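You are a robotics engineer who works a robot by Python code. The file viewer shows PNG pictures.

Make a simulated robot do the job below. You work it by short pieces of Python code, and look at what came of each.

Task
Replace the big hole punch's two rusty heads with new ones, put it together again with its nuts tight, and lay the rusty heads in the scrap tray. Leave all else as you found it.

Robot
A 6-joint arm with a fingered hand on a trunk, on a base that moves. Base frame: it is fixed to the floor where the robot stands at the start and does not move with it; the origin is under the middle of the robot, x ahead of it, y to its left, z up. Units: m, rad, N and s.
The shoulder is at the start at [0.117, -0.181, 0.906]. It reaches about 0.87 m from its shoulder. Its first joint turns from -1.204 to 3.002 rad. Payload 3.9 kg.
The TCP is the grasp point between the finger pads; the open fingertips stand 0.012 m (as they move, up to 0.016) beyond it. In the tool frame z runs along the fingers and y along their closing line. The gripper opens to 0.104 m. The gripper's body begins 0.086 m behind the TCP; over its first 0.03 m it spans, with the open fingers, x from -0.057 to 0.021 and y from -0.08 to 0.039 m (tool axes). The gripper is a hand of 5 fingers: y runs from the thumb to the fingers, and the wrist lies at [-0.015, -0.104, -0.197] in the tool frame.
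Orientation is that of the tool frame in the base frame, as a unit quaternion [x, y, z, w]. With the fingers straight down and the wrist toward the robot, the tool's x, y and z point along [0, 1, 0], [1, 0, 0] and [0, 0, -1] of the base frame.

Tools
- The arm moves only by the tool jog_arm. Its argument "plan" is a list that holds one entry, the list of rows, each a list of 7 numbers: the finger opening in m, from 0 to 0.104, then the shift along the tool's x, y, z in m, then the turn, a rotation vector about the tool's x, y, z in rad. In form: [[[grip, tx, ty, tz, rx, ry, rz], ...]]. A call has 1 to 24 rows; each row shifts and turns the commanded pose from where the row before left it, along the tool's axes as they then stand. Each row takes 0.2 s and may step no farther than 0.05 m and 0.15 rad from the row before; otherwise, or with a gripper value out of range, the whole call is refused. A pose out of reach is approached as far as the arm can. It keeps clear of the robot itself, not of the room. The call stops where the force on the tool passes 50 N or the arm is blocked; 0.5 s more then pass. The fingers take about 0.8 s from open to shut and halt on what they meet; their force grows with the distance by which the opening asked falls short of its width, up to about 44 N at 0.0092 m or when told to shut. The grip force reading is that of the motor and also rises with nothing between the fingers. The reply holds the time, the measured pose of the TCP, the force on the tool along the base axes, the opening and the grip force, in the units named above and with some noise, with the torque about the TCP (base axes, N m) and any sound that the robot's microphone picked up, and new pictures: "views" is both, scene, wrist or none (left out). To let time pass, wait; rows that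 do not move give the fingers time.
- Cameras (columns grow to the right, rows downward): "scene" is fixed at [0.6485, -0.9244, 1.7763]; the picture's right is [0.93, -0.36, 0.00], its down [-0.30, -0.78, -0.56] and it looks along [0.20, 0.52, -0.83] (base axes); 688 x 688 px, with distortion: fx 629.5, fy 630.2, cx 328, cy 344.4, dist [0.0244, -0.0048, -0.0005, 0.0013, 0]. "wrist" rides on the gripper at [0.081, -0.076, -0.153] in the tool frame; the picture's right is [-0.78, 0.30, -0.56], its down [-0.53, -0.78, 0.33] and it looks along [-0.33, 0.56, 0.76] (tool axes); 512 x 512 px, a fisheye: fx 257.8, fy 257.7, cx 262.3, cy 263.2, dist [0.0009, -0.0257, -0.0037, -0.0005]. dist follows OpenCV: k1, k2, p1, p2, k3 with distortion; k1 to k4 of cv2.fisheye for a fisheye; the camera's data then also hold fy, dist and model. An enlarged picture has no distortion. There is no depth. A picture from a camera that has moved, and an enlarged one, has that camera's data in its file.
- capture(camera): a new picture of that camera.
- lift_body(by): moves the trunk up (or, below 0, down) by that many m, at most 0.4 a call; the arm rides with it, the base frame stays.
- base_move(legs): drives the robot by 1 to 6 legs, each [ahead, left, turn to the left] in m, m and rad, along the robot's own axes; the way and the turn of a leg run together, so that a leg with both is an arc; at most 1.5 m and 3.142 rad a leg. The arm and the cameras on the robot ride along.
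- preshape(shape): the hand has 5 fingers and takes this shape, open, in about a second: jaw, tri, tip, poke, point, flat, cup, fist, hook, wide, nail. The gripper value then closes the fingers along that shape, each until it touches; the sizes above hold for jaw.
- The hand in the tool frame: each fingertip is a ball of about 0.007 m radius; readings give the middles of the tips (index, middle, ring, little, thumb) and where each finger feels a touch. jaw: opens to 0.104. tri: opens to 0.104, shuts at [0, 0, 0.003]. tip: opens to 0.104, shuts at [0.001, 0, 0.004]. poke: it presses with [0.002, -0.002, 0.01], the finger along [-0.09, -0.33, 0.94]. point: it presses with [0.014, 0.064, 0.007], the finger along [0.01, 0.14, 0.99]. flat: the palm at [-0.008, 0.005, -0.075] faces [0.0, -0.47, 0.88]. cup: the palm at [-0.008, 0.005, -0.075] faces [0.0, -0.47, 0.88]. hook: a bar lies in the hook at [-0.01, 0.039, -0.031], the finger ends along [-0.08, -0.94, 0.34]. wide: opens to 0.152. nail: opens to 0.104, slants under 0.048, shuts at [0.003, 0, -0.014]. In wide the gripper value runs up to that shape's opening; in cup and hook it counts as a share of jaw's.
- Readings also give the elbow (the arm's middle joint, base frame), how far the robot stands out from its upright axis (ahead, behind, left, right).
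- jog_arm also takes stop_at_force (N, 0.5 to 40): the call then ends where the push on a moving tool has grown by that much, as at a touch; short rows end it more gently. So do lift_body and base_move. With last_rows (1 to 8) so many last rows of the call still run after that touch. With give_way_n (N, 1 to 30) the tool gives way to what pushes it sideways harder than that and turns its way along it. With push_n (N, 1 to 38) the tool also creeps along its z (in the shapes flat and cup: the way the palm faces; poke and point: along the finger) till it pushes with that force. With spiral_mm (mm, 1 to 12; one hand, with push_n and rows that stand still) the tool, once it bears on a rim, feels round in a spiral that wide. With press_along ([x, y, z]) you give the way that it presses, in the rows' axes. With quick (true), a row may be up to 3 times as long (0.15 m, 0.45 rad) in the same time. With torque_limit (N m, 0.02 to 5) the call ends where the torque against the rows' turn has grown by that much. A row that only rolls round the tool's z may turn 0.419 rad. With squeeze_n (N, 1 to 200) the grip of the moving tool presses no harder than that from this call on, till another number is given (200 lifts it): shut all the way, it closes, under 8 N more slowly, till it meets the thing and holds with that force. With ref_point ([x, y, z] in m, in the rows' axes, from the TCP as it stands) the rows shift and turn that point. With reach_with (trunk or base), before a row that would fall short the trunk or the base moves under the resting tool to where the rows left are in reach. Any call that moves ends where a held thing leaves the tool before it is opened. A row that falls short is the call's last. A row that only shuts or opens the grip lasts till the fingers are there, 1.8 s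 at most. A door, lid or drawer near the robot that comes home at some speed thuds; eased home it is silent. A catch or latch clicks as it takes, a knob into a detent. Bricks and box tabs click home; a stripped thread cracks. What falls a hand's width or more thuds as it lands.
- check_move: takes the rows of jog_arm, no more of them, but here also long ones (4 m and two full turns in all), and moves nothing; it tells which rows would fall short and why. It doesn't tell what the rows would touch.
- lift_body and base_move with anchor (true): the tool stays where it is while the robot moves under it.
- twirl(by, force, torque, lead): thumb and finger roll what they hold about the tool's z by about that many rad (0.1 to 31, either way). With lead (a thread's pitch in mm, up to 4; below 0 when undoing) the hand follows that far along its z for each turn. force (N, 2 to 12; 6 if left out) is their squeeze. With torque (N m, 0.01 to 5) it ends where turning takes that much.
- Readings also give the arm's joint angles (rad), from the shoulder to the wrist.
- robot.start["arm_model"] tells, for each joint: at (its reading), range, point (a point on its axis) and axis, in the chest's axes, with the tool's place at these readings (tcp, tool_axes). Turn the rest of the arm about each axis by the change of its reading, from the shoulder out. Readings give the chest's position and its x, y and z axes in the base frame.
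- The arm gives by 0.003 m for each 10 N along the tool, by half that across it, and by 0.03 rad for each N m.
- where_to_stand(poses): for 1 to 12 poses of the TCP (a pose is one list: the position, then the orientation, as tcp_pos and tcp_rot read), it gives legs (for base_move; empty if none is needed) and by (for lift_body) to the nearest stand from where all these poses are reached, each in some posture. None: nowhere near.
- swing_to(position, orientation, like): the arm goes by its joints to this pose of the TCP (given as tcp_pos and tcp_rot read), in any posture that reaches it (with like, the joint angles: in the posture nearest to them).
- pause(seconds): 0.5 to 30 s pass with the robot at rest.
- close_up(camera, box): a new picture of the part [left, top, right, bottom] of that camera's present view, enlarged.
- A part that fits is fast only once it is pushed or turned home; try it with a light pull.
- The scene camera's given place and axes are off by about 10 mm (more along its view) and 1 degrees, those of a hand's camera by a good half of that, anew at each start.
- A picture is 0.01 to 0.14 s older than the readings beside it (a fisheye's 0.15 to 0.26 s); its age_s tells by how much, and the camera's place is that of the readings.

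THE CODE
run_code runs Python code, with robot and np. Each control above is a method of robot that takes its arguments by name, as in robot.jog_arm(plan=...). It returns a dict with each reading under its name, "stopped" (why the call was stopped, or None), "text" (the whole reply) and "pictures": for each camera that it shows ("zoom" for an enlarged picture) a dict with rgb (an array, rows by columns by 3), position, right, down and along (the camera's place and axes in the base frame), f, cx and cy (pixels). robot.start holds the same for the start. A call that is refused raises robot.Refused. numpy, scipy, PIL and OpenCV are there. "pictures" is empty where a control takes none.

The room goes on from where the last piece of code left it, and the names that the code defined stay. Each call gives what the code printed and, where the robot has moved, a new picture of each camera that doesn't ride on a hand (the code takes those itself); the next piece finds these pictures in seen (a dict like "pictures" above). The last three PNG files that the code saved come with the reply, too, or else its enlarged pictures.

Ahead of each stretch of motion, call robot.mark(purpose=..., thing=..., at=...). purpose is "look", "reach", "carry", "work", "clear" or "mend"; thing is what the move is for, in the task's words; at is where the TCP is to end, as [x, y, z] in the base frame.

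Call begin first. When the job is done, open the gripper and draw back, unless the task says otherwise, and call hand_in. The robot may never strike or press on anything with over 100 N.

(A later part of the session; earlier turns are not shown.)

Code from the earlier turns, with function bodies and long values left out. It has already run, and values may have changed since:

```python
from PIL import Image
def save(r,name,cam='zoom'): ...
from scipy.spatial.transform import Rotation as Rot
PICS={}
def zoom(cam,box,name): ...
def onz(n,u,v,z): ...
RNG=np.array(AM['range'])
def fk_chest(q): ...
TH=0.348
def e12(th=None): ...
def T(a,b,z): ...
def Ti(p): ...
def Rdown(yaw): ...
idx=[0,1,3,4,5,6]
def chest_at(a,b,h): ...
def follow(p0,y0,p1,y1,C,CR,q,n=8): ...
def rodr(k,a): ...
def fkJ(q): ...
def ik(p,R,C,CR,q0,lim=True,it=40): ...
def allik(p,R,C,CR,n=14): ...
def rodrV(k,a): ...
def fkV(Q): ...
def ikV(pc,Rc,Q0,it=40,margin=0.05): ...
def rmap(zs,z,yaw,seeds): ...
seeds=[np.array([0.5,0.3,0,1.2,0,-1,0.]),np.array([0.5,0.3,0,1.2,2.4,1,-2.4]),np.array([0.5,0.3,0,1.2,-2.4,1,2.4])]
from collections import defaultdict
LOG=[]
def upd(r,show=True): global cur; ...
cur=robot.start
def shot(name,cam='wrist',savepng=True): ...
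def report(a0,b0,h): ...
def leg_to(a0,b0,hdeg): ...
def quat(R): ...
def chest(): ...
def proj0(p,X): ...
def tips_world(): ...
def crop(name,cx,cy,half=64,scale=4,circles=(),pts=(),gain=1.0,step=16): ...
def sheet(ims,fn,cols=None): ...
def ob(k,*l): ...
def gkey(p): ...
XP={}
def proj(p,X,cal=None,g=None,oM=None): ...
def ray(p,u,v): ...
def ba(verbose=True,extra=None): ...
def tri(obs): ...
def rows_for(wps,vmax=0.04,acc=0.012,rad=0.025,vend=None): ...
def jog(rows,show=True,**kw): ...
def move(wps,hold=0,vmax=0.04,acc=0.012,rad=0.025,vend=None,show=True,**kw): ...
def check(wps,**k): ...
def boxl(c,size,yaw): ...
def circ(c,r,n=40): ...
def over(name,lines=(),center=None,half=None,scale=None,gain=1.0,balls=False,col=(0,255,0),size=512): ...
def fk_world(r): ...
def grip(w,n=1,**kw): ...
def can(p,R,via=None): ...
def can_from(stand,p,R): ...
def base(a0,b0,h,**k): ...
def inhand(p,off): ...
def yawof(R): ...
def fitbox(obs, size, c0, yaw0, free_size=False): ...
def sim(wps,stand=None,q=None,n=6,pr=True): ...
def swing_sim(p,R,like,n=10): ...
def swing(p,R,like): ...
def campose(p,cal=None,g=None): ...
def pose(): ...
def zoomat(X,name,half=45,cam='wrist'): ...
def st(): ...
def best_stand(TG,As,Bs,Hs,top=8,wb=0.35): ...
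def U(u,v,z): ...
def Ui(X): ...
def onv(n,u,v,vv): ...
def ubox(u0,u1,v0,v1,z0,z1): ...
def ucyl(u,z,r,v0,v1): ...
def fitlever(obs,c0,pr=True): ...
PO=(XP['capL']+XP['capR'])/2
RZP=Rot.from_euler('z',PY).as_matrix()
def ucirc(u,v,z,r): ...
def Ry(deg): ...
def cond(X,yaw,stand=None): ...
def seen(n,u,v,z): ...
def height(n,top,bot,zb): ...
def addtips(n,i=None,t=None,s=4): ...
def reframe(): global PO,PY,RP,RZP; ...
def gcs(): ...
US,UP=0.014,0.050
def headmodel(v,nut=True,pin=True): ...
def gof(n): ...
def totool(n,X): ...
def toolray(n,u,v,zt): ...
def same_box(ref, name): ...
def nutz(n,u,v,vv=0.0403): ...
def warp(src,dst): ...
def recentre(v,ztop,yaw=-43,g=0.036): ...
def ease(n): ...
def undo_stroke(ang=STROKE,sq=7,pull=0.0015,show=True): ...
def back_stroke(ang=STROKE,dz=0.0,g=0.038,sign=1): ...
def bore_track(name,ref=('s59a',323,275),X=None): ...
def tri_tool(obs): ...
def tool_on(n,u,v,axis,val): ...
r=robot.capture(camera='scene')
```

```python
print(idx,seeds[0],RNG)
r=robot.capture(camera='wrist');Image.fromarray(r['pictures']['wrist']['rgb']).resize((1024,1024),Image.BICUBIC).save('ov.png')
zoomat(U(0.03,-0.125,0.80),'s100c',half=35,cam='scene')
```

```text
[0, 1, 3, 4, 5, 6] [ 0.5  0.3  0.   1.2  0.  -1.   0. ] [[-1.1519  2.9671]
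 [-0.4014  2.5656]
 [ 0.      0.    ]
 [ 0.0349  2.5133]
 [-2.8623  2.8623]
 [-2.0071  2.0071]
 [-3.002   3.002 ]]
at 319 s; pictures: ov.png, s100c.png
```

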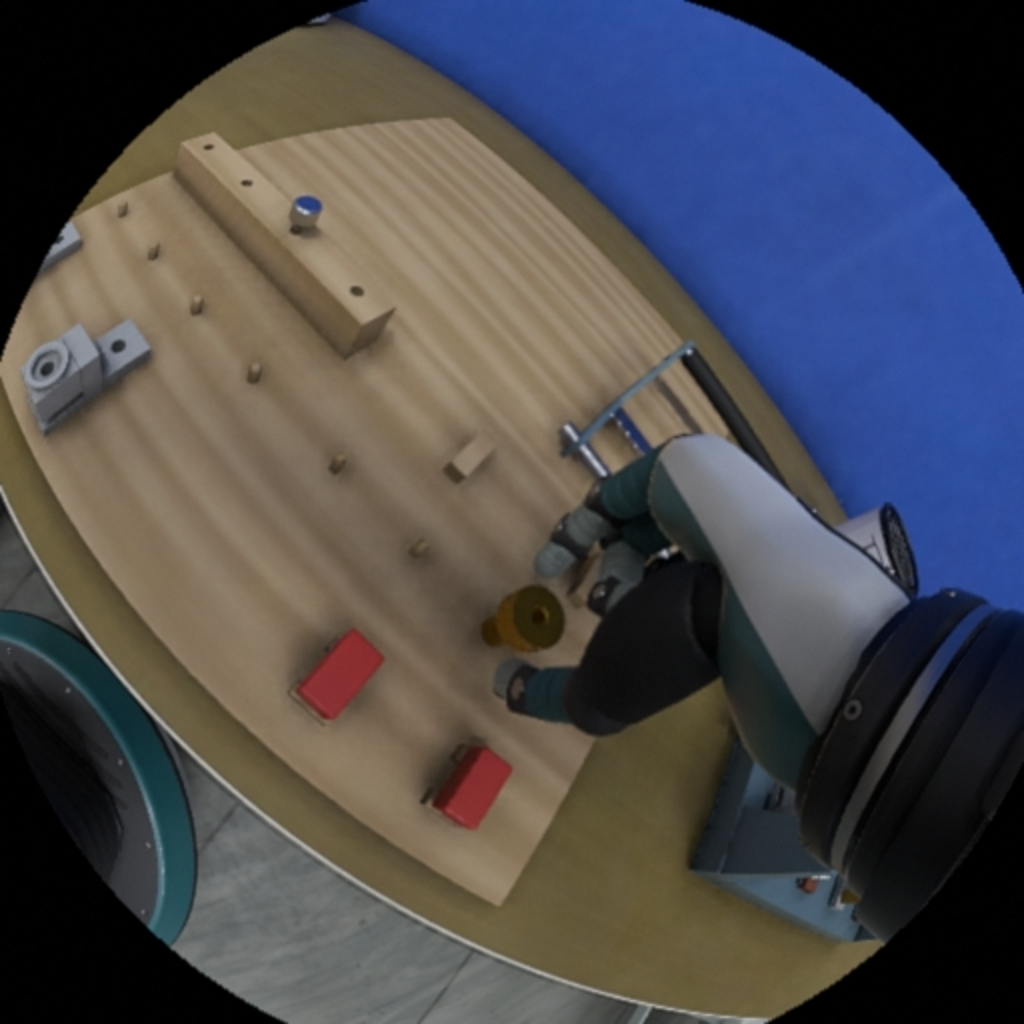

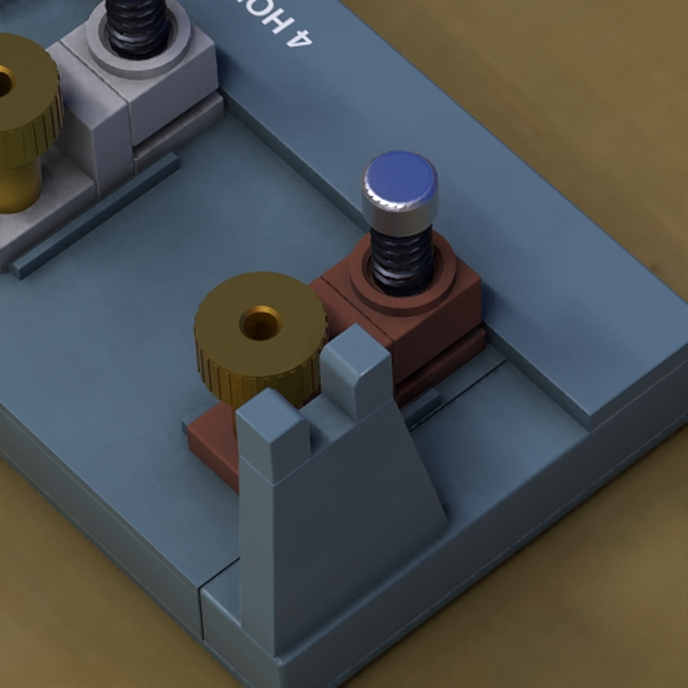

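```python
p,R=pose()
zoomat(p+R@np.array([0,0,-0.04]),'s101a',half=36,cam='scene')
zoomat(p+R@np.array([0,0,-0.03]),'w101a',half=85)
for L in LOG:
    if L.get('shape')=='tri': print(L['grip_width'],L['fingertips']);
import itertools
shapes={}
for L in LOG:
    if 'shape' in L: shapes.setdefault((L['shape'],round(L['grip_width'],2)),L['fingertips'])
for k in sorted(shapes): print(k,shapes[k])
```

```text
0.1019 [[0.0089, 0.0549, 0.0041], [-0.0097, 0.0556, 0.0047], [-0.0251, -0.0074, -0.0547], [-0.0371, -0.0081, -0.0619], [0.0003, -0.0596, 0.0022]]
0.0767 [[0.0092, 0.0459, 0.0041], [-0.0078, 0.0446, 0.0035], [-0.0251, -0.0074, -0.0547], [-0.0369, -0.0076, -0.0616], [0.0004, -0.0466, 0.003]]
0.0528 [[0.0085, 0.0362, 0.0039], [-0.0091, 0.0358, 0.0036], [-0.0248, -0.0071, -0.0606], [-0.0359, -0.0076, -0.0676], [-0.0006, -0.0347, 0.0028]]
0.0136 [[0.0078, 0.0099, 0.002], [-0.0093, 0.0074, -0.0001], [-0.0251, -0.0042, -0.0643], [-0.0366, -0.0051, -0.07], [0.0023, 0.0011, -0.0032]]
0.0805 [[0.0089, 0.0461, 0.0037], [-0.009, 0.0463, 0.0043], [-0.0251, -0.0069, -0.0545], [-0.0357, -0.0082, -0.0617], [-0.0005, -0.0474, 0.003]]
0.0809 [[0.0089, 0.0461, 0.0037], [-0.009, 0.0463, 0.0043], [-0.0251, -0.0069, -0.0545], [-0.0357, -0.0082, -0.0617], [-0.0005, -0.0474, 0.003]]
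0.0495 [[0.0086, 0.0328, 0.0034], [-0.0094, 0.0314, 0.0043], [-0.0252, -0.0068, -0.059], [-0.0356, -0.0062, -0.0658], [-0.0005, -0.0322, 0.0028]]
0.0425 [[0.0091, 0.0308, 0.0031], [-0.0087, 0.0249, 0.0033], [-0.0252, -0.0049, -0.065], [-0.0371, -0.0056, -0.0694], [0.0015, -0.0305, 0.0024]]
0.0425 [[0.0091, 0.0308, 0.0031], [-0.0087, 0.0249, 0.0033], [-0.0252, -0.0049, -0.065], [-0.0371, -0.0056, -0.0694], [-0.0011, -0.0296, 0.0018]]
0.0425 [[0.0091, 0.0308, 0.0031], [-0.0087, 0.0249, 0.0033], [-0.0252, -0.0049, -0.065], [-0.0371, -0.0056, -0.0694], [-0.0003, -0.0297, 0.0027]]
0.0426 [[0.0091, 0.0308, 0.0031], [-0.0095, 0.0267, 0.0035], [-0.0252, -0.0049, -0.065], [-0.0371, -0.0056, -0.0694], [-0.0003, -0.0297, 0.0027]]
0.0426 [[0.0091, 0.0308, 0.0031], [-0.0082, 0.0248, 0.0036], [-0.0252, -0.0049, -0.065], [-0.0371, -0.0056, -0.0694], [-0.0002, -0.0294, 0.0022]]
0.0755 [[0.0094, 0.0437, 0.0038], [-0.0093, 0.0438, 0.0044], [-0.0249, -0.0064, -0.0551], [-0.0359, -0.0089, -0.0612], [0.0006, -0.0454, 0.0028]]
0.0969 [[0.0095, 0.0546, 0.0047], [-0.0085, 0.0568, 0.0045], [-0.0249, -0.0064, -0.0551], [-0.0359, -0.0089, -0.0612], [-0.0002, -0.0575, 0.0023]]
('jaw', 0.1) [[0.0062, 0.0573, 0.0027], [-0.0104, 0.0591, 0.0043], [-0.0275, 0.059, 0.0007], [-0.0429, 0.0564, -0.0198], [0.0006, -0.0589, 0.0014]]
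('tip', 0.0) [[0.0009, 0.01, 0.0053], [-0.0087, -0.0034, -0.0501], [-0.0254, -0.0068, -0.0577], [-0.0358, -0.0083, -0.0639], [0.0001, -0.013, 0.0026]]
('tip', 0.01) [[0.0011, 0.0116, 0.0039], [-0.0079, -0.0031, -0.053], [-0.0248, -0.0072, -0.0605], [-0.0355, -0.0071, -0.0666], [0.0008, -0.0133, 0.0027]]
('tip', 0.02) [[0.0004, 0.0187, 0.004], [-0.0079, -0.0029, -0.0564], [-0.025, -0.0073, -0.064], [-0.0368, -0.0067, -0.069], [0.0003, -0.0205, 0.0034]]
('tip', 0.03) [[-0.0005, 0.019, 0.0028], [-0.0076, -0.002, -0.0583], [-0.0248, -0.0052, -0.0659], [-0.0365, -0.0044, -0.0709], [0.0008, -0.0205, 0.0029]]
('tip', 0.04) [[0.0004, 0.0313, 0.0036], [-0.0086, -0.0038, -0.0462], [-0.0249, -0.0076, -0.0547], [-0.0356, -0.0075, -0.0608], [0.0001, -0.0322, 0.003]]
('tip', 0.05) [[0.0004, 0.0294, 0.0038], [-0.0086, -0.0038, -0.0462], [-0.0249, -0.0076, -0.0547], [-0.0357, -0.008, -0.0625], [-0.0003, -0.0309, 0.003]]
('tip', 0.09) [[0.0002, 0.0522, 0.0042], [-0.0089, -0.0027, -0.0469], [-0.0251, -0.0074, -0.0547], [-0.0371, -0.0081, -0.0619], [0.0007, -0.0527, 0.0039]]
('tip', 0.1) [[-0.0002, 0.0577, 0.0039], [-0.0098, -0.0033, -0.0457], [-0.0255, -0.0064, -0.0511], [-0.0372, -0.0092, -0.0561], [0.0006, -0.0589, 0.0014]]
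('tri', 0.01) [[0.0078, 0.0099, 0.002], [-0.0093, 0.0074, -0.0001], [-0.0251, -0.0042, -0.0643], [-0.0366, -0.0051, -0.07], [0.0023, 0.0011, -0.0032]]
('tri', 0.04) [[0.0091, 0.0308, 0.0031], [-0.0087, 0.0249, 0.0033], [-0.0252, -0.0049, -0.065], [-0.0371, -0.0056, -0.0694], [0.0015, -0.0305, 0.0024]]
('tri', 0.05) [[0.0085, 0.0362, 0.0039], [-0.0091, 0.0358, 0.0036], [-0.0248, -0.0071, -0.0606], [-0.0359, -0.0076, -0.0676], [-0.0006, -0.0347, 0.0028]]
('tri', 0.08) [[0.0092, 0.0459, 0.0041], [-0.0078, 0.0446, 0.0035], [-0.0251, -0.0074, -0.0547], [-0.0369, -0.0076, -0.0616], [0.0004, -0.0466, 0.003]]
('tri', 0.1) [[0.0089, 0.0549, 0.0041], [-0.0097, 0.0556, 0.0047], [-0.0251, -0.0074, -0.0547], [-0.0371, -0.0081, -0.0619], [0.0003, -0.0596, 0.0022]]
at 319 s; pictures: s101a.png, w101a.png
```

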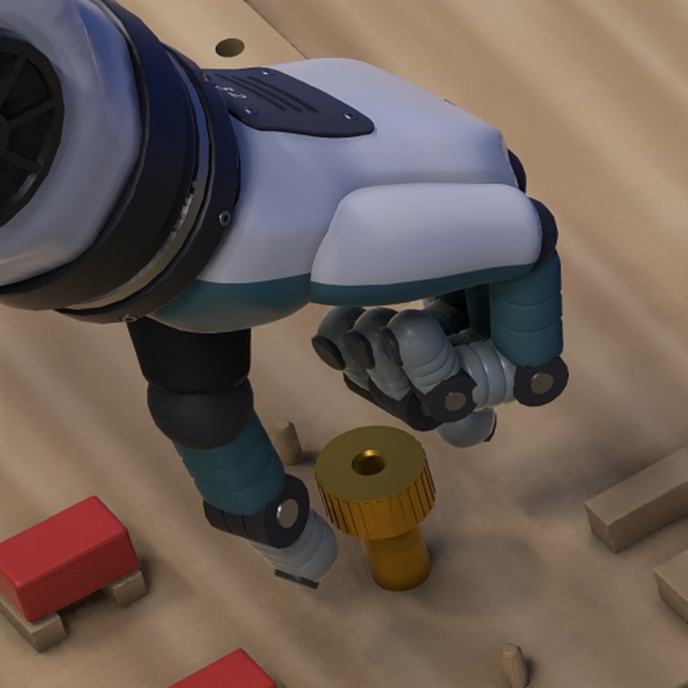

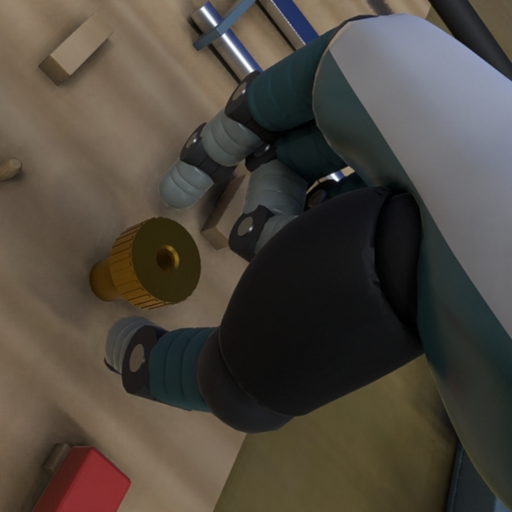

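```python
print('thumb MCP',tri_tool([('w101a',250,380),('s101a',200,398)]))
print('thumb tip',tri_tool([('w101a',130,343),('s101a',305,550)]))
print('index tip',tri_tool([('w101a',183,187),('s101a',466,420)]))
for x in (0.008,0.010):
    print('x',x,'idx DIP',tool_on('w101a',191,142,0,x),'idx PIP',tool_on('w101a',238,93,0,x),'th IP',tool_on('w101a',138,356,0,x),tool_on('s101a',287,514,0,-x))
print('little PIP',tool_on('s101a',541,383,0,-0.049),'little DIP',tool_on('s101a',455,401,0,-0.044),'little MCP',tool_on('s101a',535,228,0,-0.05))
print('mid DIP',tool_on('w101a',247,224,0,-0.001))
p=PICS['s101a'];o,M=campose(p);z=((p['P']-o)@M)[2];print('mm per px',z/p['f']*1000)
```

```text
thumb MCP (array([ 0.0015, -0.0415, -0.0518]), [0.0007, 0.0007])
thumb tip (array([ 0.0005, -0.0271,  0.0039]), [0.0002, 0.0002])
index tip (array([-0.0005,  0.0265,  0.004 ]), [0.0007, 0.0007])
x 0.008 idx DIP [ 0.008   0.035  -0.0079] idx PIP [ 0.008   0.0458 -0.0267] th IP [ 0.008  -0.0361 -0.0158] [-0.008  -0.0348 -0.0178]
x 0.01 idx DIP [ 0.01    0.032  -0.0116] idx PIP [ 0.01    0.0426 -0.03  ] th IP [ 0.01   -0.0374 -0.0194] [-0.01   -0.0362 -0.02  ]
little PIP [-0.049   0.0121 -0.0426] little DIP [-0.044  -0.0083 -0.0502] little MCP [-0.05    0.0207 -0.0814]
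mid DIP [-0.001   0.0021 -0.0344]
mm per px 0.2318043119144038
at 319 s; pictures: none, as the robot has not moved
```

```python
def hand_spheres(w,shape='tip'):
    t=w/2+0.0078;d=0.0268-t
    def cap(pts,n=4):
        o=[]
        for (a,ra),(b,rb) in zip(pts[:-1],pts[1:]):
            for s in np.linspace(0,1,n+1)[(0 if not o else 1):]: o.append(np.r_[np.array(a)*(1-s)+np.array(b)*s,ra*(1-s)+rb*s])
        return o
    S={}
    S['thumb']=cap([((0,-t,0.003),0.0078),((0,-t-0.0085-0.15*d,-0.017),0.0092),((0.001,-0.0415+0.45*d,-0.052),0.0115),((0,-0.035,-0.095),0.016)])
    fing=lambda x:cap([((x,t,0.004),0.0073),((x,t+0.007+0.2*d,-0.009),0.008),((x,t+0.018+0.35*d,-0.028),0.0088),((x*0.5+0.003,0.03,-0.07),0.011)])
    if shape=='tri': S['index']=fing(0.009);S['middle']=fing(-0.009)
    else:
        S['index']=fing(0.0)
        S['middle']=cap([((-0.009,-0.004,-0.049),0.0073),((-0.009,0.003,-0.033),0.008),((-0.010,0.033,-0.028),0.0088),((-0.012,0.03,-0.07),0.01)])
    S['ring']=cap([((-0.0255,-0.007,-0.057),0.0073),((-0.026,-0.002,-0.04),0.008),((-0.027,0.024,-0.032),0.0085),((-0.028,0.027,-0.073),0.01)])
    S['little']=cap([((-0.037,-0.009,-0.065),0.007),((-0.036,-0.006,-0.047),0.0075),((-0.041,0.013,-0.041),0.008),((-0.044,0.021,-0.08),0.01)])
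    S['palm']=cap([((-0.042,0.018,-0.088),0.016),((-0.035,-0.04,-0.125),0.022)])+cap([((0.006,0.022,-0.085),0.016),((0.0,-0.04,-0.12),0.024)])
    S['wrist']=cap([((-0.015,-0.075,-0.145),0.04),((-0.015,-0.104,-0.197),0.05)])
    S['cam']=cap([((0.081,-0.076,-0.153),0.022),((0.088,-0.088,-0.17),0.025),((0.02,-0.085,-0.16),0.02)])
    lab=[k for k in S for _ in S[k]];return np.array([s for k in S for s in S[k]]),lab
def sd_box(P,u0,u1,v0,v1,z0,z1):
    c=np.array([u0+u1,v0+v1,z0+z1])/2;h=np.abs([u1-u0,v1-v0,z1-z0])/2;q=np.abs(P-c)-h
    return np.linalg.norm(np.maximum(q,0),axis=1)+np.minimum(q.max(1),0)
def sd_cyl(P,u,v,r,z0,z1):
    q=np.c_[np.hypot(P[:,0]-u,P[:,1]-v)-r,np.abs(P[:,2]-(z0+z1)/2)-(z1-z0)/2]
    return np.linalg.norm(np.maximum(q,0),axis=1)+np.minimum(q.max(1),0)
# measure the upright's outline (outer face, v=-0.158) in the scene zoom
for uv in [(272,455),(274,655),(310,432),(388,375),(392,402),(445,518),(355,398)]: print(uv,onv('s100c',*uv,-0.158).round(4))
```

```text
(272, 455) [-0.0146 -0.158   0.8408]
(274, 655) [-0.0181 -0.158   0.777 ]
(310, 432) [-0.0054 -0.158   0.8393]
(388, 375) [ 0.0137 -0.158   0.8391]
(392, 402) [ 0.0143 -0.158   0.8299]
(445, 518) [ 0.0259 -0.158   0.7799]
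(355, 398) [ 0.0056 -0.158   0.8395]
at 319 s; pictures: none, as the robot has not moved
```

```python
for uv in [(238,408),(270,388),(310,432),(272,455),(322,346),(357,325),(388,375),(355,396)]: print(uv,Ui(onz('s100c',*uv,0.844)).round(4))
HV={1:0.1203,2:0.0403,3:-0.0397,4:-0.1197}
def env(P,state):
    D={}
    for nm,s in (('upL',1),('upR',-1)):
        D[nm]=np.min([sd_box(P,-0.018,u1,s*0.148,s*0.160,0.77,z1) for u1,z1 in ((0.0165,0.8455),(0.019,0.822),(0.0215,0.81),(0.0245,0.798),(0.028,0.786))],axis=0)
    D['base']=np.minimum(sd_box(P,-0.02,0.09,-0.16,0.16,0.75,0.774),sd_box(P,0.0615,0.09,-0.16,0.16,0.75,0.780))
    D['table']=sd_box(P,-0.112,0.5,-1,1,0.72,0.7505)
    for k,v in HV.items():
        s=state.get(k,'hnsp')
        D['rail%d'%k]=np.minimum(sd_box(P,0.006,0.05,v+0.0115,v+0.0145,0.77,0.777),sd_box(P,0.006,0.05,v-0.0115,v-0.0145,0.77,0.777))
        D['stud%d'%k]=sd_cyl(P,US,v,0.003,0.77,0.796)
        if 'h' in s: D['head%d'%k]=np.min([sd_box(P,0.002,0.061,v-0.011,v+0.011,0.77,0.781),sd_box(P,0.027,0.0605,v-0.011,v+0.011,0.77,0.798),sd_cyl(P,UP,v,0.0105,0.79,0.8014)],axis=0)
        if 'n' in s: D['nut%d'%k]=np.minimum(sd_cyl(P,US,v,0.013,0.8038,0.8158),sd_cyl(P,US,v,0.0068,0.78,0.81))
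        if 's' in s: D['spr%d'%k]=sd_cyl(P,UP,v,0.006,0.798,0.8205)
        if 'p' in s: D['pin%d'%k]=sd_cyl(P,UP,v,0.0075,0.8205,0.8285)
    return D
def RT(yaw,tilt=0,roll=0):
    """yaw relative to the table; tilt>0: the hand leans toward its +x (camera) side"""
    return Ry(yaw)@Rot.from_euler('y',np.radians(-tilt)).as_matrix()@Rot.from_euler('x',np.radians(roll)).as_matrix()
print('lean check',Ti(-RT(0,30)[:,2]).round(2))
def clear(p,R,w,state,shape='tip',skip=(),top=1):
    S,lab=hand_spheres(w,shape);P=(p+S[:,:3]@R.T-PO)@RZP;D=env(P,state);o=[]
    for k,d in D.items():
        if k in skip: continue
        d=d-S[:,3];i=d.argmin();o.append((round(float(d[i])*1000,1),k,lab[i]))
    o.sort();return o[0] if top==1 else o[:top]
def tcp_for(C,R,zt=0.0035): return C-R[:,2]*zt   # C: point between the tip centres
for tilt in (0,15,25,35,45):
    print('tilt',tilt)
    for w in (0.026,0.036):
        print('  w',w,[(y,)+clear(tcp_for(U(US,HV[4],0.8105),RT(y,tilt)),RT(y,tilt),w,{2:'h',4:'h'},skip=('head4','stud4'))[::2] for y in range(-70,80,10)])
```

```text
(238, 408) [-0.0136 -0.1476  0.844 ]
(270, 388) [-0.0064 -0.1482  0.844 ]
(310, 432) [-0.0074 -0.1606  0.844 ]
(272, 455) [-0.0159 -0.1598  0.844 ]
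(322, 346) [ 0.0069 -0.1475  0.844 ]
(357, 325) [ 0.0148 -0.1483  0.844 ]
(388, 375) [ 0.0115 -0.1607  0.844 ]
(355, 396) [ 0.0039 -0.1602  0.844 ]
lean check [-0.    0.5   0.87]
tilt 0
  w 0.026 [(-70, -10.6, 'middle'), (-60, -8.0, 'ring'), (-50, -8.0, 'ring'), (-40, -8.0, 'ring'), (-30, -5.9, 'ring'), (-20, -3.9, 'ring'), (-10, -3.0, 'ring'), (0, -1.3, 'ring'), (10, 0.8, 'ring'), (20, 1.7, 'ring'), (30, 2.6, 'thumb'), (40, -2.3, 'thumb'), (50, -6.1, 'thumb'), (60, -8.8, 'thumb'), (70, -11.4, 'thumb')]
  w 0.036 [(-70, -10.6, 'middle'), (-60, -8.0, 'ring'), (-50, -8.0, 'ring'), (-40, -8.0, 'ring'), (-30, -5.9, 'ring'), (-20, -3.9, 'ring'), (-10, -3.0, 'ring'), (0, -1.3, 'ring'), (10, 0.8, 'ring'), (20, 1.7, 'ring'), (30, 1.2, 'thumb'), (40, -4.1, 'thumb'), (50, -8.1, 'thumb'), (60, -11.9, 'thumb'), (70, -14.8, 'thumb')]
tilt 15
  w 0.026 [(-70, -2.8, 'middle'), (-60, -2.2, 'ring'), (-50, -2.2, 'ring'), (-40, -1.0, 'ring'), (-30, 2.1, 'ring'), (-20, 4.7, 'ring'), (-10, 7.4, 'ring'), (0, 9.7, 'ring'), (10, 11.0, 'ring'), (20, 12.0, 'ring'), (30, 9.6, 'thumb'), (40, 4.7, 'thumb'), (50, -0.6, 'thumb'), (60, -5.6, 'thumb'), (70, -8.8, 'thumb')]
  w 0.036 [(-70, -3.6, 'index'), (-60, -2.2, 'ring'), (-50, -2.2, 'ring'), (-40, -1.0, 'ring'), (-30, 2.1, 'ring'), (-20, 4.7, 'ring'), (-10, 7.4, 'ring'), (0, 9.7, 'ring'), (10, 11.0, 'ring'), (20, 12.0, 'ring'), (30, 7.7, 'thumb'), (40, 2.1, 'thumb'), (50, -3.1, 'thumb'), (60, -8.0, 'thumb'), (70, -12.0, 'thumb')]
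tilt 25
  w 0.026 [(-70, -0.2, 'index'), (-60, 0.5, 'ring'), (-50, 2.0, 'ring'), (-40, 5.0, 'ring'), (-30, 8.7, 'ring'), (-20, 11.9, 'ring'), (-10, 14.9, 'ring'), (0, 17.0, 'ring'), (10, 17.8, 'thumb'), (20, 14.3, 'thumb'), (30, 10.9, 'thumb'), (40, 7.4, 'thumb'), (50, 2.5, 'thumb'), (60, -2.5, 'thumb'), (70, -7.8, 'thumb')]
  w 0.036 [(-70, -3.6, 'index'), (-60, -0.3, 'index'), (-50, 2.0, 'ring'), (-40, 5.0, 'ring'), (-30, 8.7, 'ring'), (-20, 11.9, 'ring'), (-10, 14.9, 'ring'), (0, 17.0, 'ring'), (10, 17.1, 'thumb'), (20, 12.7, 'thumb'), (30, 8.6, 'thumb'), (40, 4.7, 'thumb'), (50, -0.7, 'thumb'), (60, -5.5, 'thumb'), (70, -10.8, 'thumb')]
tilt 35
  w 0.026 [(-70, 0.2, 'index'), (-60, 2.7, 'index'), (-50, 5.5, 'index'), (-40, 8.8, 'index'), (-30, 12.4, 'index'), (-20, 16.1, 'index'), (-10, 19.6, 'index'), (0, 21.5, 'thumb'), (10, 17.9, 'thumb'), (20, 14.4, 'thumb'), (30, 11.0, 'thumb'), (40, 7.9, 'thumb'), (50, 4.5, 'thumb'), (60, -0.3, 'thumb'), (70, -5.5, 'thumb')]
  w 0.036 [(-70, -3.6, 'index'), (-60, -0.4, 'index'), (-50, 4.0, 'index'), (-40, 8.5, 'index'), (-30, 12.9, 'index'), (-20, 17.3, 'index'), (-10, 21.4, 'index'), (0, 21.7, 'thumb'), (10, 17.2, 'thumb'), (20, 12.8, 'thumb'), (30, 8.7, 'thumb'), (40, 4.9, 'thumb'), (50, 1.4, 'thumb'), (60, -3.9, 'thumb'), (70, -8.6, 'thumb')]
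tilt 45
  w 0.026 [(-70, 0.2, 'index'), (-60, 2.7, 'index'), (-50, 5.4, 'index'), (-40, 8.8, 'index'), (-30, 12.4, 'index'), (-20, 16.0, 'index'), (-10, 19.5, 'index'), (0, 21.6, 'thumb'), (10, 18.0, 'thumb'), (20, 14.4, 'thumb'), (30, 11.1, 'thumb'), (40, 8.0, 'thumb'), (50, 5.3, 'thumb'), (60, 1.2, 'thumb'), (70, -3.6, 'thumb')]
  w 0.036 [(-70, -3.6, 'index'), (-60, -0.4, 'index'), (-50, 3.9, 'index'), (-40, 8.4, 'index'), (-30, 12.9, 'index'), (-20, 17.2, 'index'), (-10, 21.4, 'index'), (0, 21.8, 'thumb'), (10, 17.3, 'thumb'), (20, 12.9, 'thumb'), (30, 8.7, 'thumb'), (40, 4.9, 'thumb'), (50, 1.6, 'thumb'), (60, -2.4, 'thumb'), (70, -7.4, 'thumb')]
at 319 s; pictures: none, as the robot has not moved
```

```python
def chestS(stand=None,zc=None):
    C,CR=chest();CR=Rot.from_matrix(CR).as_matrix()
    if stand is not None:
        CR=Rot.from_euler('z',TH+np.radians(stand[2])).as_matrix();C=T(stand[0],stand[1],0)+CR@np.array([-0.0255,-0.004,C[2] if zc is None else zc])
    return C,CR
def condR(p,R,stand=None,q0=None):
    C,CR=chestS(stand);q,e=ik(p,R,C,CR,seeds[0] if q0 is None else q0,it=80);sv=np.linalg.svd(fkJ(q)[2])[1][-1]
    return (sv if e<1e-3 else -e),q[1]+0.4*min(q[0],.55),q
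def tab(name,X,yaws,tilt,stand=None):
    print(name,'tilt',tilt,' '.join('%d:%.3f/%.2f'%((y,)+condR(X,RT(y,tilt),stand)[:2]) for y in yaws))
for stand in (None,(0.24,0.07,8)):
  print('stand',stand)
  for tl in (0,30):
    tab('nut4',U(US,HV[4],0.813),range(-50,60,20),tl,stand)
    tab('pin4',U(UP,HV[4],0.827),range(-50,100,20),tl,stand)
    tab('hole4',XP['hole4']+[0,0,0.015],range(10,160,20),tl,stand)
    tab('peg6',XP['peg6']+[0,0,0.005],range(-10,140,20),tl,stand)
    tab('peg8',XP['peg8']+[0,0,0.02],range(-30,120,20),tl,stand)
```

```text
stand None
nut4 tilt 0 -50:0.041/0.88 -30:0.027/0.95 -10:-0.026/1.08 10:-0.118/1.06 30:-0.190/1.06 50:-0.276/1.07
pin4 tilt 0 -50:0.019/0.95 -30:-0.009/1.02 -10:-0.071/1.07 10:-0.152/1.09 30:-0.217/1.10 50:-0.298/1.07 70:-0.283/1.00 90:-0.274/0.94
hole4 tilt 0 10:0.084/-0.21 30:0.095/-0.11 50:0.101/0.01 70:0.100/0.11 90:0.082/0.18 110:0.054/0.21 130:0.003/0.18 150:-0.029/0.13
peg6 tilt 0 -10:0.080/-0.15 10:0.089/-0.06 30:0.092/0.06 50:0.092/0.18 70:0.096/0.27 90:0.091/0.32 110:0.075/0.34 130:0.057/0.33
peg8 tilt 0 -30:0.089/0.03 -10:0.089/0.11 10:0.089/0.22 30:0.084/0.35 50:0.083/0.45 70:0.087/0.52 90:0.078/0.54 110:0.064/0.54
nut4 tilt 30 -50:-0.164/0.85 -30:0.048/0.79 -10:0.047/0.79 10:0.031/0.86 30:0.022/1.01 50:-0.094/1.12
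pin4 tilt 30 -50:-0.066/0.80 -30:0.019/0.86 -10:0.045/0.84 10:0.032/0.90 30:-0.002/1.06 50:-0.093/1.10 70:-0.194/1.09 90:-0.274/1.05
hole4 tilt 30 10:0.063/-0.33 30:0.054/-0.34 50:0.070/-0.29 70:0.089/-0.16 90:0.094/-0.00 110:0.096/0.14 130:0.081/0.23 150:0.046/0.28
peg6 tilt 30 -10:0.075/-0.25 10:0.059/-0.26 30:0.058/-0.24 50:0.078/-0.13 70:0.082/0.03 90:0.082/0.20 110:0.088/0.32 130:0.084/0.38
peg8 tilt 30 -30:0.092/-0.04 -10:0.079/-0.07 10:0.068/-0.06 30:0.073/0.01 50:0.079/0.15 70:0.070/0.33 90:0.071/0.49 110:0.080/0.57
stand (0.24, 0.07, 8)
nut4 tilt 0 -50:0.074/0.74 -30:0.055/0.79 -10:0.043/0.87 10:0.036/0.97 30:-0.008/1.05 50:-0.101/0.98
pin4 tilt 0 -50:0.073/0.76 -30:0.058/0.81 -10:0.045/0.90 10:0.027/1.00 30:-0.074/1.05 50:-0.140/1.04 70:-0.198/0.99 90:-0.191/0.92
hole4 tilt 0 10:-0.039/-0.34 30:0.088/-0.32 50:0.100/-0.21 70:0.102/-0.10 90:0.083/-0.01 110:0.054/0.04 130:-0.004/0.03 150:-0.037/-0.00
peg6 tilt 0 -10:0.070/-0.38 10:0.082/-0.31 30:0.093/-0.19 50:0.097/-0.07 70:0.101/0.03 90:0.101/0.10 110:0.086/0.13 130:0.067/0.15
peg8 tilt 0 -30:0.082/-0.21 -10:0.085/-0.15 10:0.092/-0.05 30:0.092/0.08 50:0.091/0.20 70:0.097/0.29 90:0.097/0.33 110:0.083/0.34
nut4 tilt 30 -50:0.062/0.65 -30:0.082/0.63 -10:0.066/0.65 10:0.046/0.71 30:0.031/0.83 50:0.040/0.96
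pin4 tilt 30 -50:0.046/0.69 -30:0.074/0.66 -10:0.069/0.68 10:0.051/0.74 30:0.037/0.85 50:0.038/0.98 70:-0.079/1.08 90:-0.155/1.03
hole4 tilt 30 10:-0.090/-0.33 30:-0.085/-0.37 50:-0.068/-0.38 70:-0.007/-0.37 90:0.096/-0.23 110:0.099/-0.08 130:0.086/0.03 150:0.052/0.11
peg6 tilt 30 -10:-0.018/-0.38 10:-0.011/-0.43 30:0.045/-0.46 50:0.070/-0.39 70:0.087/-0.23 90:0.089/-0.06 110:0.094/0.08 130:0.096/0.17
peg8 tilt 30 -30:0.089/-0.23 -10:0.075/-0.28 10:0.061/-0.29 30:0.065/-0.25 50:0.084/-0.12 70:0.082/0.06 90:0.081/0.23 110:0.090/0.35
at 319 s; pictures: none, as the robot has not moved
```

```python
def search(TG,As,Bs,Hs,top=8,wb=0.35,zc=1.336,show=8):
    """TG: name -> (X,[(yaw,tilt),..]) best option counts"""
    cands=list(itertools.product(As,Bs,Hs));pcs=[];Rcs=[];lab=[];RR={}
    for ci,(a0,b0,h) in enumerate(cands):
        Rz=Rot.from_euler('z',TH+np.radians(h)).as_matrix();C=T(a0,b0,0)+Rz@np.array([-0.0255,-0.004,zc])
        for k,(X,opts) in TG.items():
            for o in opts:
                if o not in RR: RR[o]=RT(*o)
                pcs.append(Rz.T@(X-C));Rcs.append(Rz.T@RR[o]);lab.append((ci,k,o))
    Q,e,P,J=ikV(np.array(pcs),np.array(Rcs),np.tile(seeds[0],(len(pcs),1)),margin=0.0)
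    sv=np.linalg.svd(J,compute_uv=False)[:,-1]
    marg=np.minimum((Q[:,1]+0.4*np.minimum(Q[:,0],0.55))*wb+0.03,sv);marg[e>1e-3]=-e[e>1e-3]
    D=defaultdict(dict)
    for l,m in zip(lab,marg):
        if m>D[l[0]].get(l[1],(-9,))[0]: D[l[0]][l[1]]=(round(float(m),3),l[2])
    for ci in sorted(D,key=lambda c:-min(v[0] for v in D[c].values()))[:top]: print(np.round(cands[ci],3),dict(sorted(D[ci].items(),key=lambda kv:kv[1])[:show]))
for tl in (0,15,30):
    print('tilt',tl,'pin',[(y,clear(tcp_for(U(UP,HV[4],0.8235),RT(y,tl)),RT(y,tl),0.026,{2:'h',4:'hn'})) for y in range(-90,100,30)])
    print('   spring tri',[(y,clear(tcp_for(U(UP,HV[4],0.812),RT(y,tl)),RT(y,tl),0.022,{2:'h',4:'hn'},'tri',skip=('head4',))) for y in range(-90,100,30)])
```

```text
tilt 0 pin [(-90, (7.1, 'upR', 'ring')), (-60, (12.9, 'nut4', 'thumb')), (-30, (4.0, 'nut4', 'thumb')), (0, (0.7, 'nut4', 'thumb')), (30, (3.1, 'nut4', 'thumb')), (60, (7.9, 'upR', 'thumb')), (90, (16.6, 'head4', 'index'))]
   spring tri [(-90, (-0.5, 'upR', 'ring')), (-60, (3.5, 'upR', 'little')), (-30, (0.3, 'nut4', 'thumb')), (0, (-5.7, 'nut4', 'thumb')), (30, (-1.0, 'nut4', 'thumb')), (60, (5.8, 'upR', 'thumb')), (90, (13.3, 'nut4', 'index'))]
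tilt 15 pin [(-90, (16.6, 'head4', 'index')), (-60, (13.0, 'nut4', 'thumb')), (-30, (4.0, 'nut4', 'thumb')), (0, (0.7, 'nut4', 'thumb')), (30, (3.0, 'nut4', 'thumb')), (60, (2.8, 'upR', 'thumb')), (90, (15.5, 'upR', 'thumb'))]
   spring tri [(-90, (9.8, 'upR', 'ring')), (-60, (11.2, 'nut4', 'thumb')), (-30, (1.5, 'nut4', 'thumb')), (0, (-5.6, 'nut4', 'thumb')), (30, (-2.2, 'nut4', 'thumb')), (60, (-0.8, 'upR', 'thumb')), (90, (11.6, 'upR', 'thumb'))]
tilt 30 pin [(-90, (16.7, 'head4', 'index')), (-60, (13.1, 'nut4', 'thumb')), (-30, (4.1, 'nut4', 'thumb')), (0, (0.6, 'nut4', 'thumb')), (30, (2.9, 'nut4', 'thumb')), (60, (0.3, 'upR', 'thumb')), (90, (6.3, 'upR', 'thumb'))]
   spring tri [(-90, (12.7, 'nut4', 'middle')), (-60, (11.3, 'nut4', 'thumb')), (-30, (1.8, 'nut4', 'thumb')), (0, (-5.7, 'nut4', 'thumb')), (30, (-3.4, 'nut4', 'thumb')), (60, (0.1, 'upR', 'thumb')), (90, (-0.4, 'upR', 'thumb'))]
at 319 s; pictures: none, as the robot has not moved
```

```python
TG={'pin4':(U(UP,HV[4],0.827),[(-60,0),(-45,0)]),'pin4up':(U(UP,HV[4],0.895),[(-60,0),(-45,0)]),
 'hole4':(XP['hole4']+[0,0,0.015],[(y,0) for y in range(50,111,15)]),'hole4up':(XP['hole4']+[0,0,0.07],[(y,0) for y in range(50,111,15)]),
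 'spr4':(U(UP,HV[4],0.815),[(-55,10)]),'peg6':(XP['peg6']+[0,0,0.005],[(y,10) for y in range(30,111,15)]),
 'nutA':(U(US,HV[4],0.813),[(-45,30)]),'nutB':(U(US,HV[4],0.813),[(0,30)]),'nutC':(U(US,HV[4],0.813),[(25,30)]),'nutD':(U(US,HV[4],0.813),[(42,30)]),'nutup':(U(US,HV[4],0.89),[(y,30) for y in (-20,0,20)]),
 'peg8':(XP['peg8']+[0,0,0.02],[(y,30) for y in range(30,111,15)])}
search(TG,[0.20,0.22,0.24],np.arange(0.0,0.16,0.02),[-10,-5,0,5,10,15,20],top=10,show=6)
```

```text
[ 0.2   0.04 10.  ] {'nutD': (0.035, (42, 30)), 'nutC': (0.04, (25, 30)), 'hole4': (0.041, (95, 0)), 'hole4up': (0.043, (110, 0)), 'spr4': (0.056, (-55, 10)), 'nutA': (0.059, (-45, 30))}
[ 0.2   0.06 10.  ] {'nutD': (0.035, (42, 30)), 'nutC': (0.036, (25, 30)), 'spr4': (0.045, (-55, 10)), 'hole4': (0.049, (80, 0)), 'nutA': (0.051, (-45, 30)), 'hole4up': (0.052, (95, 0))}
[0.24 0.1  5.  ] {'nutC': (0.035, (25, 30)), 'nutD': (0.036, (42, 30)), 'hole4up': (0.039, (110, 0)), 'spr4': (0.043, (-55, 10)), 'hole4': (0.045, (110, 0)), 'nutA': (0.051, (-45, 30))}
[ 0.22  0.06 10.  ] {'nutD': (0.033, (42, 30)), 'nutC': (0.034, (25, 30)), 'hole4up': (0.048, (110, 0)), 'hole4': (0.052, (95, 0)), 'nutB': (0.056, (0, 30)), 'spr4': (0.061, (-55, 10))}
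[ 0.2   0.02 10.  ] {'hole4up': (0.032, (110, 0)), 'hole4': (0.033, (95, 0)), 'nutD': (0.035, (42, 30)), 'nutC': (0.043, (25, 30)), 'peg6': (0.06, (105, 10)), 'spr4': (0.064, (-55, 10))}
[0.22 0.08 5.  ] {'hole4up': (0.032, (110, 0)), 'spr4': (0.037, (-55, 10)), 'nutD': (0.038, (42, 30)), 'hole4': (0.038, (95, 0)), 'nutC': (0.04, (25, 30)), 'nutA': (0.046, (-45, 30))}
[ 0.22  0.04 10.  ] {'nutD': (0.031, (42, 30)), 'hole4up': (0.036, (110, 0)), 'nutC': (0.037, (25, 30)), 'hole4': (0.04, (95, 0)), 'nutB': (0.06, (0, 30)), 'peg6': (0.061, (105, 10))}
[ 0.22  0.08 10.  ] {'nutC': (0.031, (25, 30)), 'nutD': (0.035, (42, 30)), 'spr4': (0.05, (-55, 10)), 'nutB': (0.052, (0, 30)), 'nutA': (0.056, (-45, 30)), 'hole4up': (0.06, (110, 0))}
[ 0.22  0.1  10.  ] {'nutC': (0.029, (25, 30)), 'nutD': (0.032, (42, 30)), 'spr4': (0.035, (-55, 10)), 'nutA': (0.046, (-45, 30)), 'nutB': (0.047, (0, 30)), 'pin4': (0.054, (-60, 0))}
[ 0.2   0.08 10.  ] {'spr4': (0.028, (-55, 10)), 'nutC': (0.033, (25, 30)), 'nutD': (0.034, (42, 30)), 'nutA': (0.041, (-45, 30)), 'nutB': (0.052, (0, 30)), 'pin4': (0.054, (-45, 0))}
at 319 s; pictures: none, as the robot has not moved
```

```python
STR=(0.21,0.058,10)
p,R=pose()
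PIN4=U(UP,HV[4],0.827)
robot.mark(purpose='clear',thing='nut of the first rusty head',at=[float(x) for x in T(0.70,-0.10,0.885)])
w=[(p+[0,0,0.045],R,0.038),(T(0.70,-0.10,0.885),Ry(0),0.032)]
print(sim(w)[1])
move(w,vmax=0.045,acc=0.018)
robot.mark(purpose='reach',thing='pin of the second rusty head',at=[float(x) for x in PIN4])
base(*STR)
R4=Ry(-52)
w=[(PIN4+[0,0,0.058]-R4[:,1]*0.001,R4,0.028),(PIN4+[0,0,0.02]-R4[:,1]*0.001,R4,0.028)]
print(sim(w)[1]);check(w)
```

```text
[ 0.681 -0.049  0.834] [-0.1   0.18  1.86  0.21 -1.11 -0.04] minsv 0.092 body 0.12
[ 0.7   -0.1    0.885] [-0.07  0.3   1.93  0.14 -1.22  0.29] minsv 0.086 body 0.16
0.08630557824009112
t 320.3 stopped None | tcp [0.6918 0.1451 0.887 ] tab [ 0.6998 -0.0995  0.887 ] yaw -0.1 z [-0.001  0.006 -1.   ] | F [0.1, -0.2, -0.9] T [-0.02, 0.01, -0.01] | grip 0.0349 0.0 | q [-0.073, 0.304, 0.0, 1.946, 0.134, -1.232, 0.297]
   > joints allow a turn about the tool's z of: [1.92, -1.92]
t 322.2 stopped None | tcp [0.7037 0.0566 0.8862] tab [ 0.6808 -0.1868  0.8862] yaw 0.3 z [ 0.     0.007 -1.   ] | F [0.3, -1.0, -0.5] T [0.02, 0.01, 0.01] | grip 0.0349 0.1 | q [-0.073, 0.305, 0.0, 1.946, 0.136, -1.23, 0.297]
stand [0.2059 0.0561] 9.9
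[ 0.726 -0.511  0.885] [ 0.17  0.77  1.18  0.23 -1.05  0.99] minsv 0.074 body 0.41
[ 0.726 -0.511  0.847] [ 0.22  0.7   1.04  0.17 -0.94  0.96] minsv 0.073 body 0.79
0.0727645351832291
12 every row is in reach
fingertips at the last pose, as now bent (base frame): [[0.876, -0.244, 0.843], [0.849, -0.238, 0.894], [0.837, -0.249, 0.902], [0.83, -0.259, 0.909], [0.836, -0.219, 0.844]]
at 322 s; pictures: scene
```

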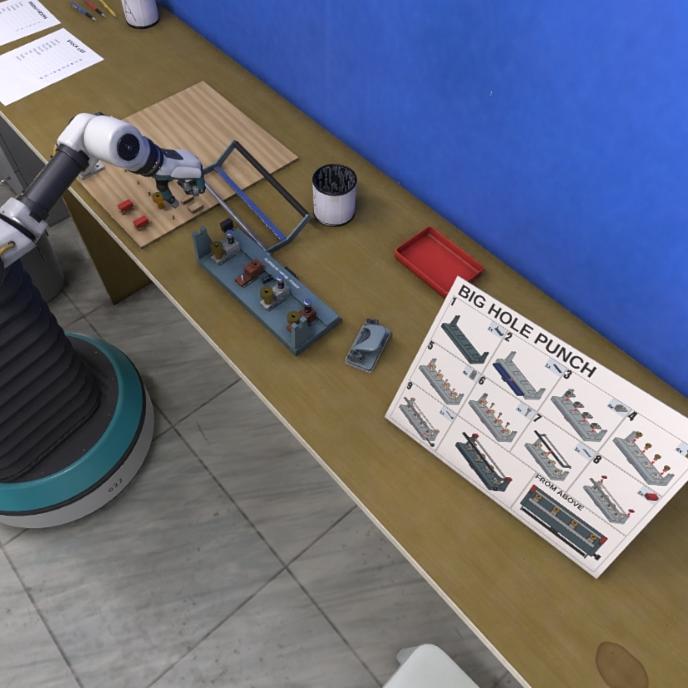

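```python
STATE={2:'h',4:'hnsp'}
def pathclear(wps,shape='tip',skip=(),state=None,**k):
    rows=rows_for(wps,**k);p,R=pose();out=[]
    for r in rows:
        for h in (0,1):
            p=p+R@np.array(r[1:4])/2;R=R@Rot.from_rotvec(np.array(r[4:])/2).as_matrix()
            out.append(clear(p,R,r[0],state or STATE,shape,skip))
    return len(rows),min(out)
w=[(PIN4+[0,0,0.052]-R4[:,1]*0.001,R4,0.028),(PIN4-R4[:,1]*0.001,R4,0.028)]
print(pathclear(w,vend=0.006))
move(w,hold=2,vmax=0.045,acc=0.014,vend=0.006)
st()
zoomat(PIN4,'w102a',half=45);zoomat(PIN4,'s102a',half=30,cam='scene')
sheet([over('w102a',headmodel(-0.12),balls=True,gain=1.3),over('s102a',headmodel(-0.12),balls=True,gain=1.3,size=688)],'o.png')
```

```text
(13, (3.2, 'pin4', 'index'))
t 325.8 stopped None | tcp [ 0.8568 -0.2305  0.8267] tab [ 0.7268 -0.5089  0.8267] yaw -51.9 z [ 0.001 -0.002 -1.   ] | F [0.3, -0.7, -0.8] T [-0.01, 0.0, 0.02] | grip 0.0298 0.1 | q [0.229, 0.675, 0.0, 0.991, 0.134, -0.899, 0.97]
   > mean force: [-0.17, -0.07, -0.07]
   > joints allow a turn about the tool's z of: [0.698, -1.047]
pose [ 0.7262 -0.509   0.8269] yaw -51.98 z [-0.0022 -0.0013 -1.    ] d [-1.1 -1.3  0.3] tips [[-0.0002, 0.0209, 0.0041], [0.0002, -0.0214, 0.0027]]
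at 326 s; pictures: scene, w102a.png, s102a.png, o.png
```

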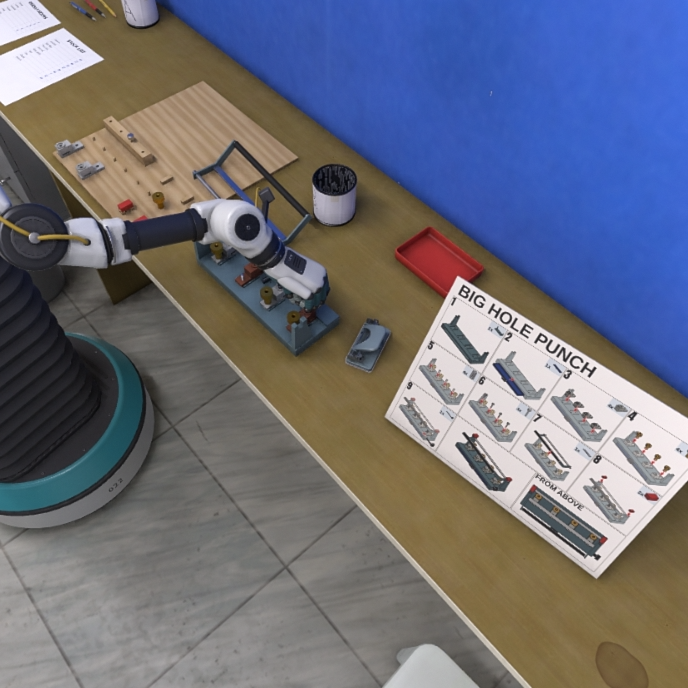

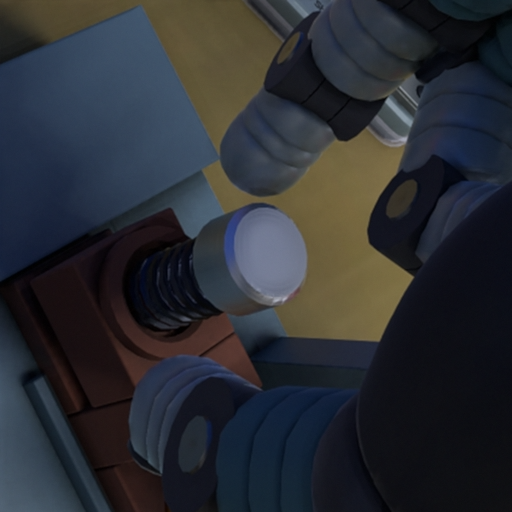

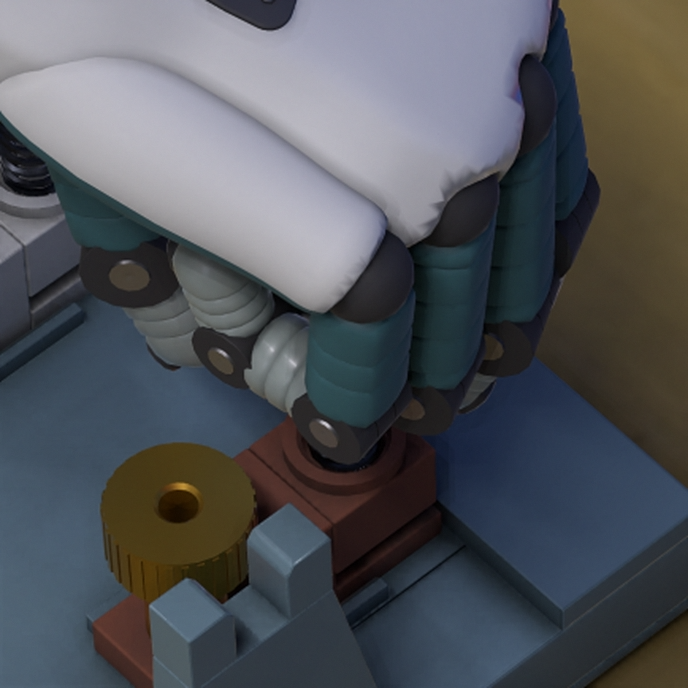

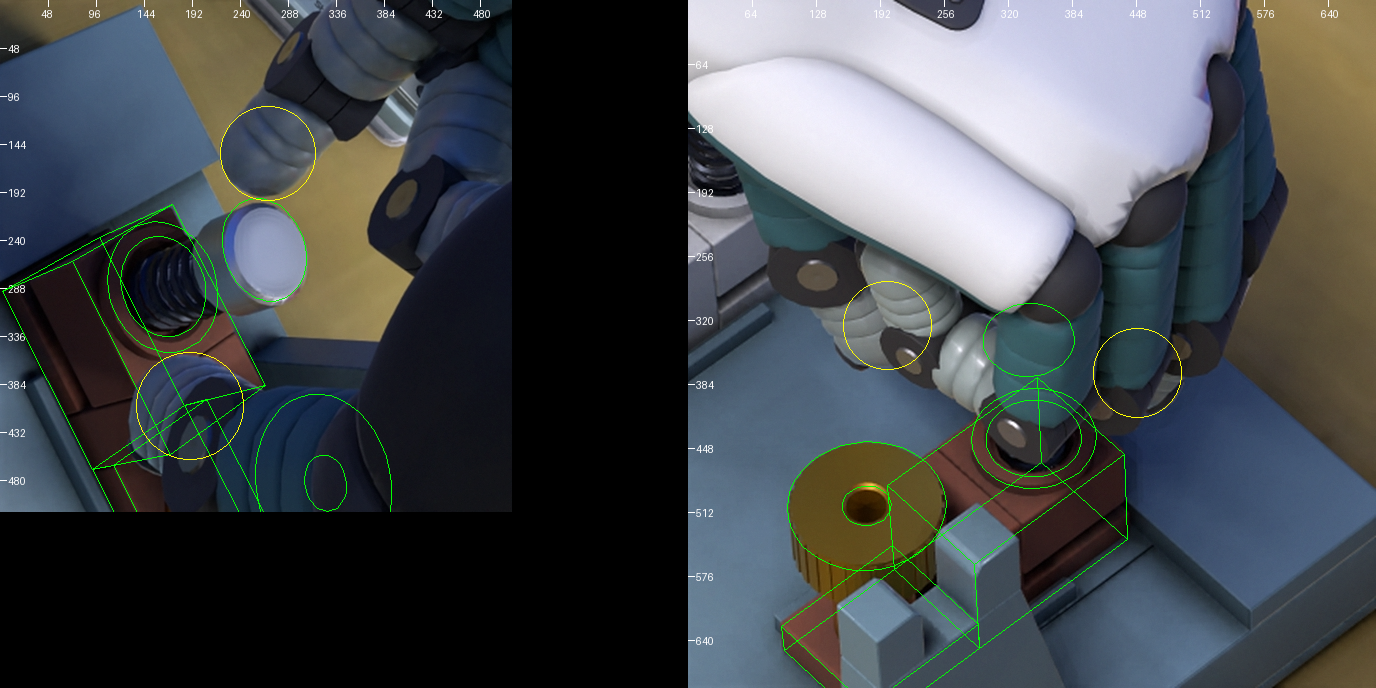

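```python
off=toolray('w102a',266,254,-0.0016);print('pin top in tool',off.round(4))
if abs(off[0])<0.0009:
    grip(0.0,squeeze_n=7)
    p,R=pose()
    robot.mark(purpose='carry',thing='pin of the second rusty head',at=[float(x) for x in XP['hole4']+[0,0,0.015]])
    move([(p+[0,0,0.05],R)],hold=2,vmax=0.02,acc=0.006,vend=0.012)
    st()
    zoomat(pose()[0]+[0,0,-0.02],'w103a',half=55);zoomat(pose()[0]+[0,0,-0.03],'s103a',half=30,cam='scene')
```

```text
pin top in tool [-0.0019  0.0024 -0.0016]
at 326 s; pictures: none, as the robot has not moved
```

```python
jog([[0.024,-0.0018,0.0013,0,0,0,0],[0.024,0,0,0,0,0,0]],show=False)
grip(0.0,squeeze_n=7)
st()
p,R=pose()
robot.mark(purpose='carry',thing='pin of the second rusty head',at=[float(x) for x in XP['hole4']+[0,0,0.015]])
move([(p+[0,0,0.05],R)],hold=2,vmax=0.02,acc=0.006,vend=0.012)
st()
zoomat(pose()[0]+[0,0,-0.03],'w103a',half=60);zoomat(pose()[0]+[0,0,-0.03],'s103a',half=34,cam='scene')
```

```text
t 328.0 stopped None | tcp [ 0.8553 -0.2338  0.8271] tab [ 0.7243 -0.5115  0.8271] yaw -51.9 z [ 0.001 -0.002 -1.   ] | F [0.4, -0.7, -0.4] T [0.02, -0.02, 0.01] | grip 0.0088 7.2 | q [0.227, 0.679, 0.0, 0.986, 0.14, -0.895, 0.967]
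   > mean force: [-0.04, -0.4, 0.1]
   > touch: [[0.0004, 0.0085, 0.0038], -, -, -, [0.0002, -0.0071, 0.0032]]
   > joints allow a turn about the tool's z of: [0.698, -1.047]
pose [ 0.7247 -0.5114  0.8268] yaw -52.02 z [-0.0014 -0.0014 -1.    ] d [ 0.9  0.6 -0.5] tips [[0.0006, 0.0127, 0.0043], [-0.0003, -0.0135, 0.0037]]
t 329.5 stopped None | tcp [ 0.856  -0.2334  0.8781] tab [ 0.7251 -0.5113  0.8781] yaw -51.9 z [ 0.  0. -1.] | F [-0.8, -1.0, -0.2] T [0.01, 0.02, -0.03] | grip 0.0087 6.9 | q [0.154, 0.771, 0.0, 1.192, 0.225, -1.044, 1.0]
   > mean force: [-0.18, -0.27, -0.04]
   > touch: [[0.0, 0.0075, 0.0038], -, -, -, [0.0013, -0.0069, 0.0015]]
   > joints allow a turn about the tool's z of: [1.047, -1.222]
pose [ 0.725  -0.5115  0.8775] yaw -51.98 z [-0.0022 -0.0008 -1.    ] d [ 0.4 -0.6 -1.3] tips [[0.0006, 0.0127, 0.0043], [-0.0003, -0.0135, 0.0037]]
at 330 s; pictures: scene, w103a.png, s103a.png
```

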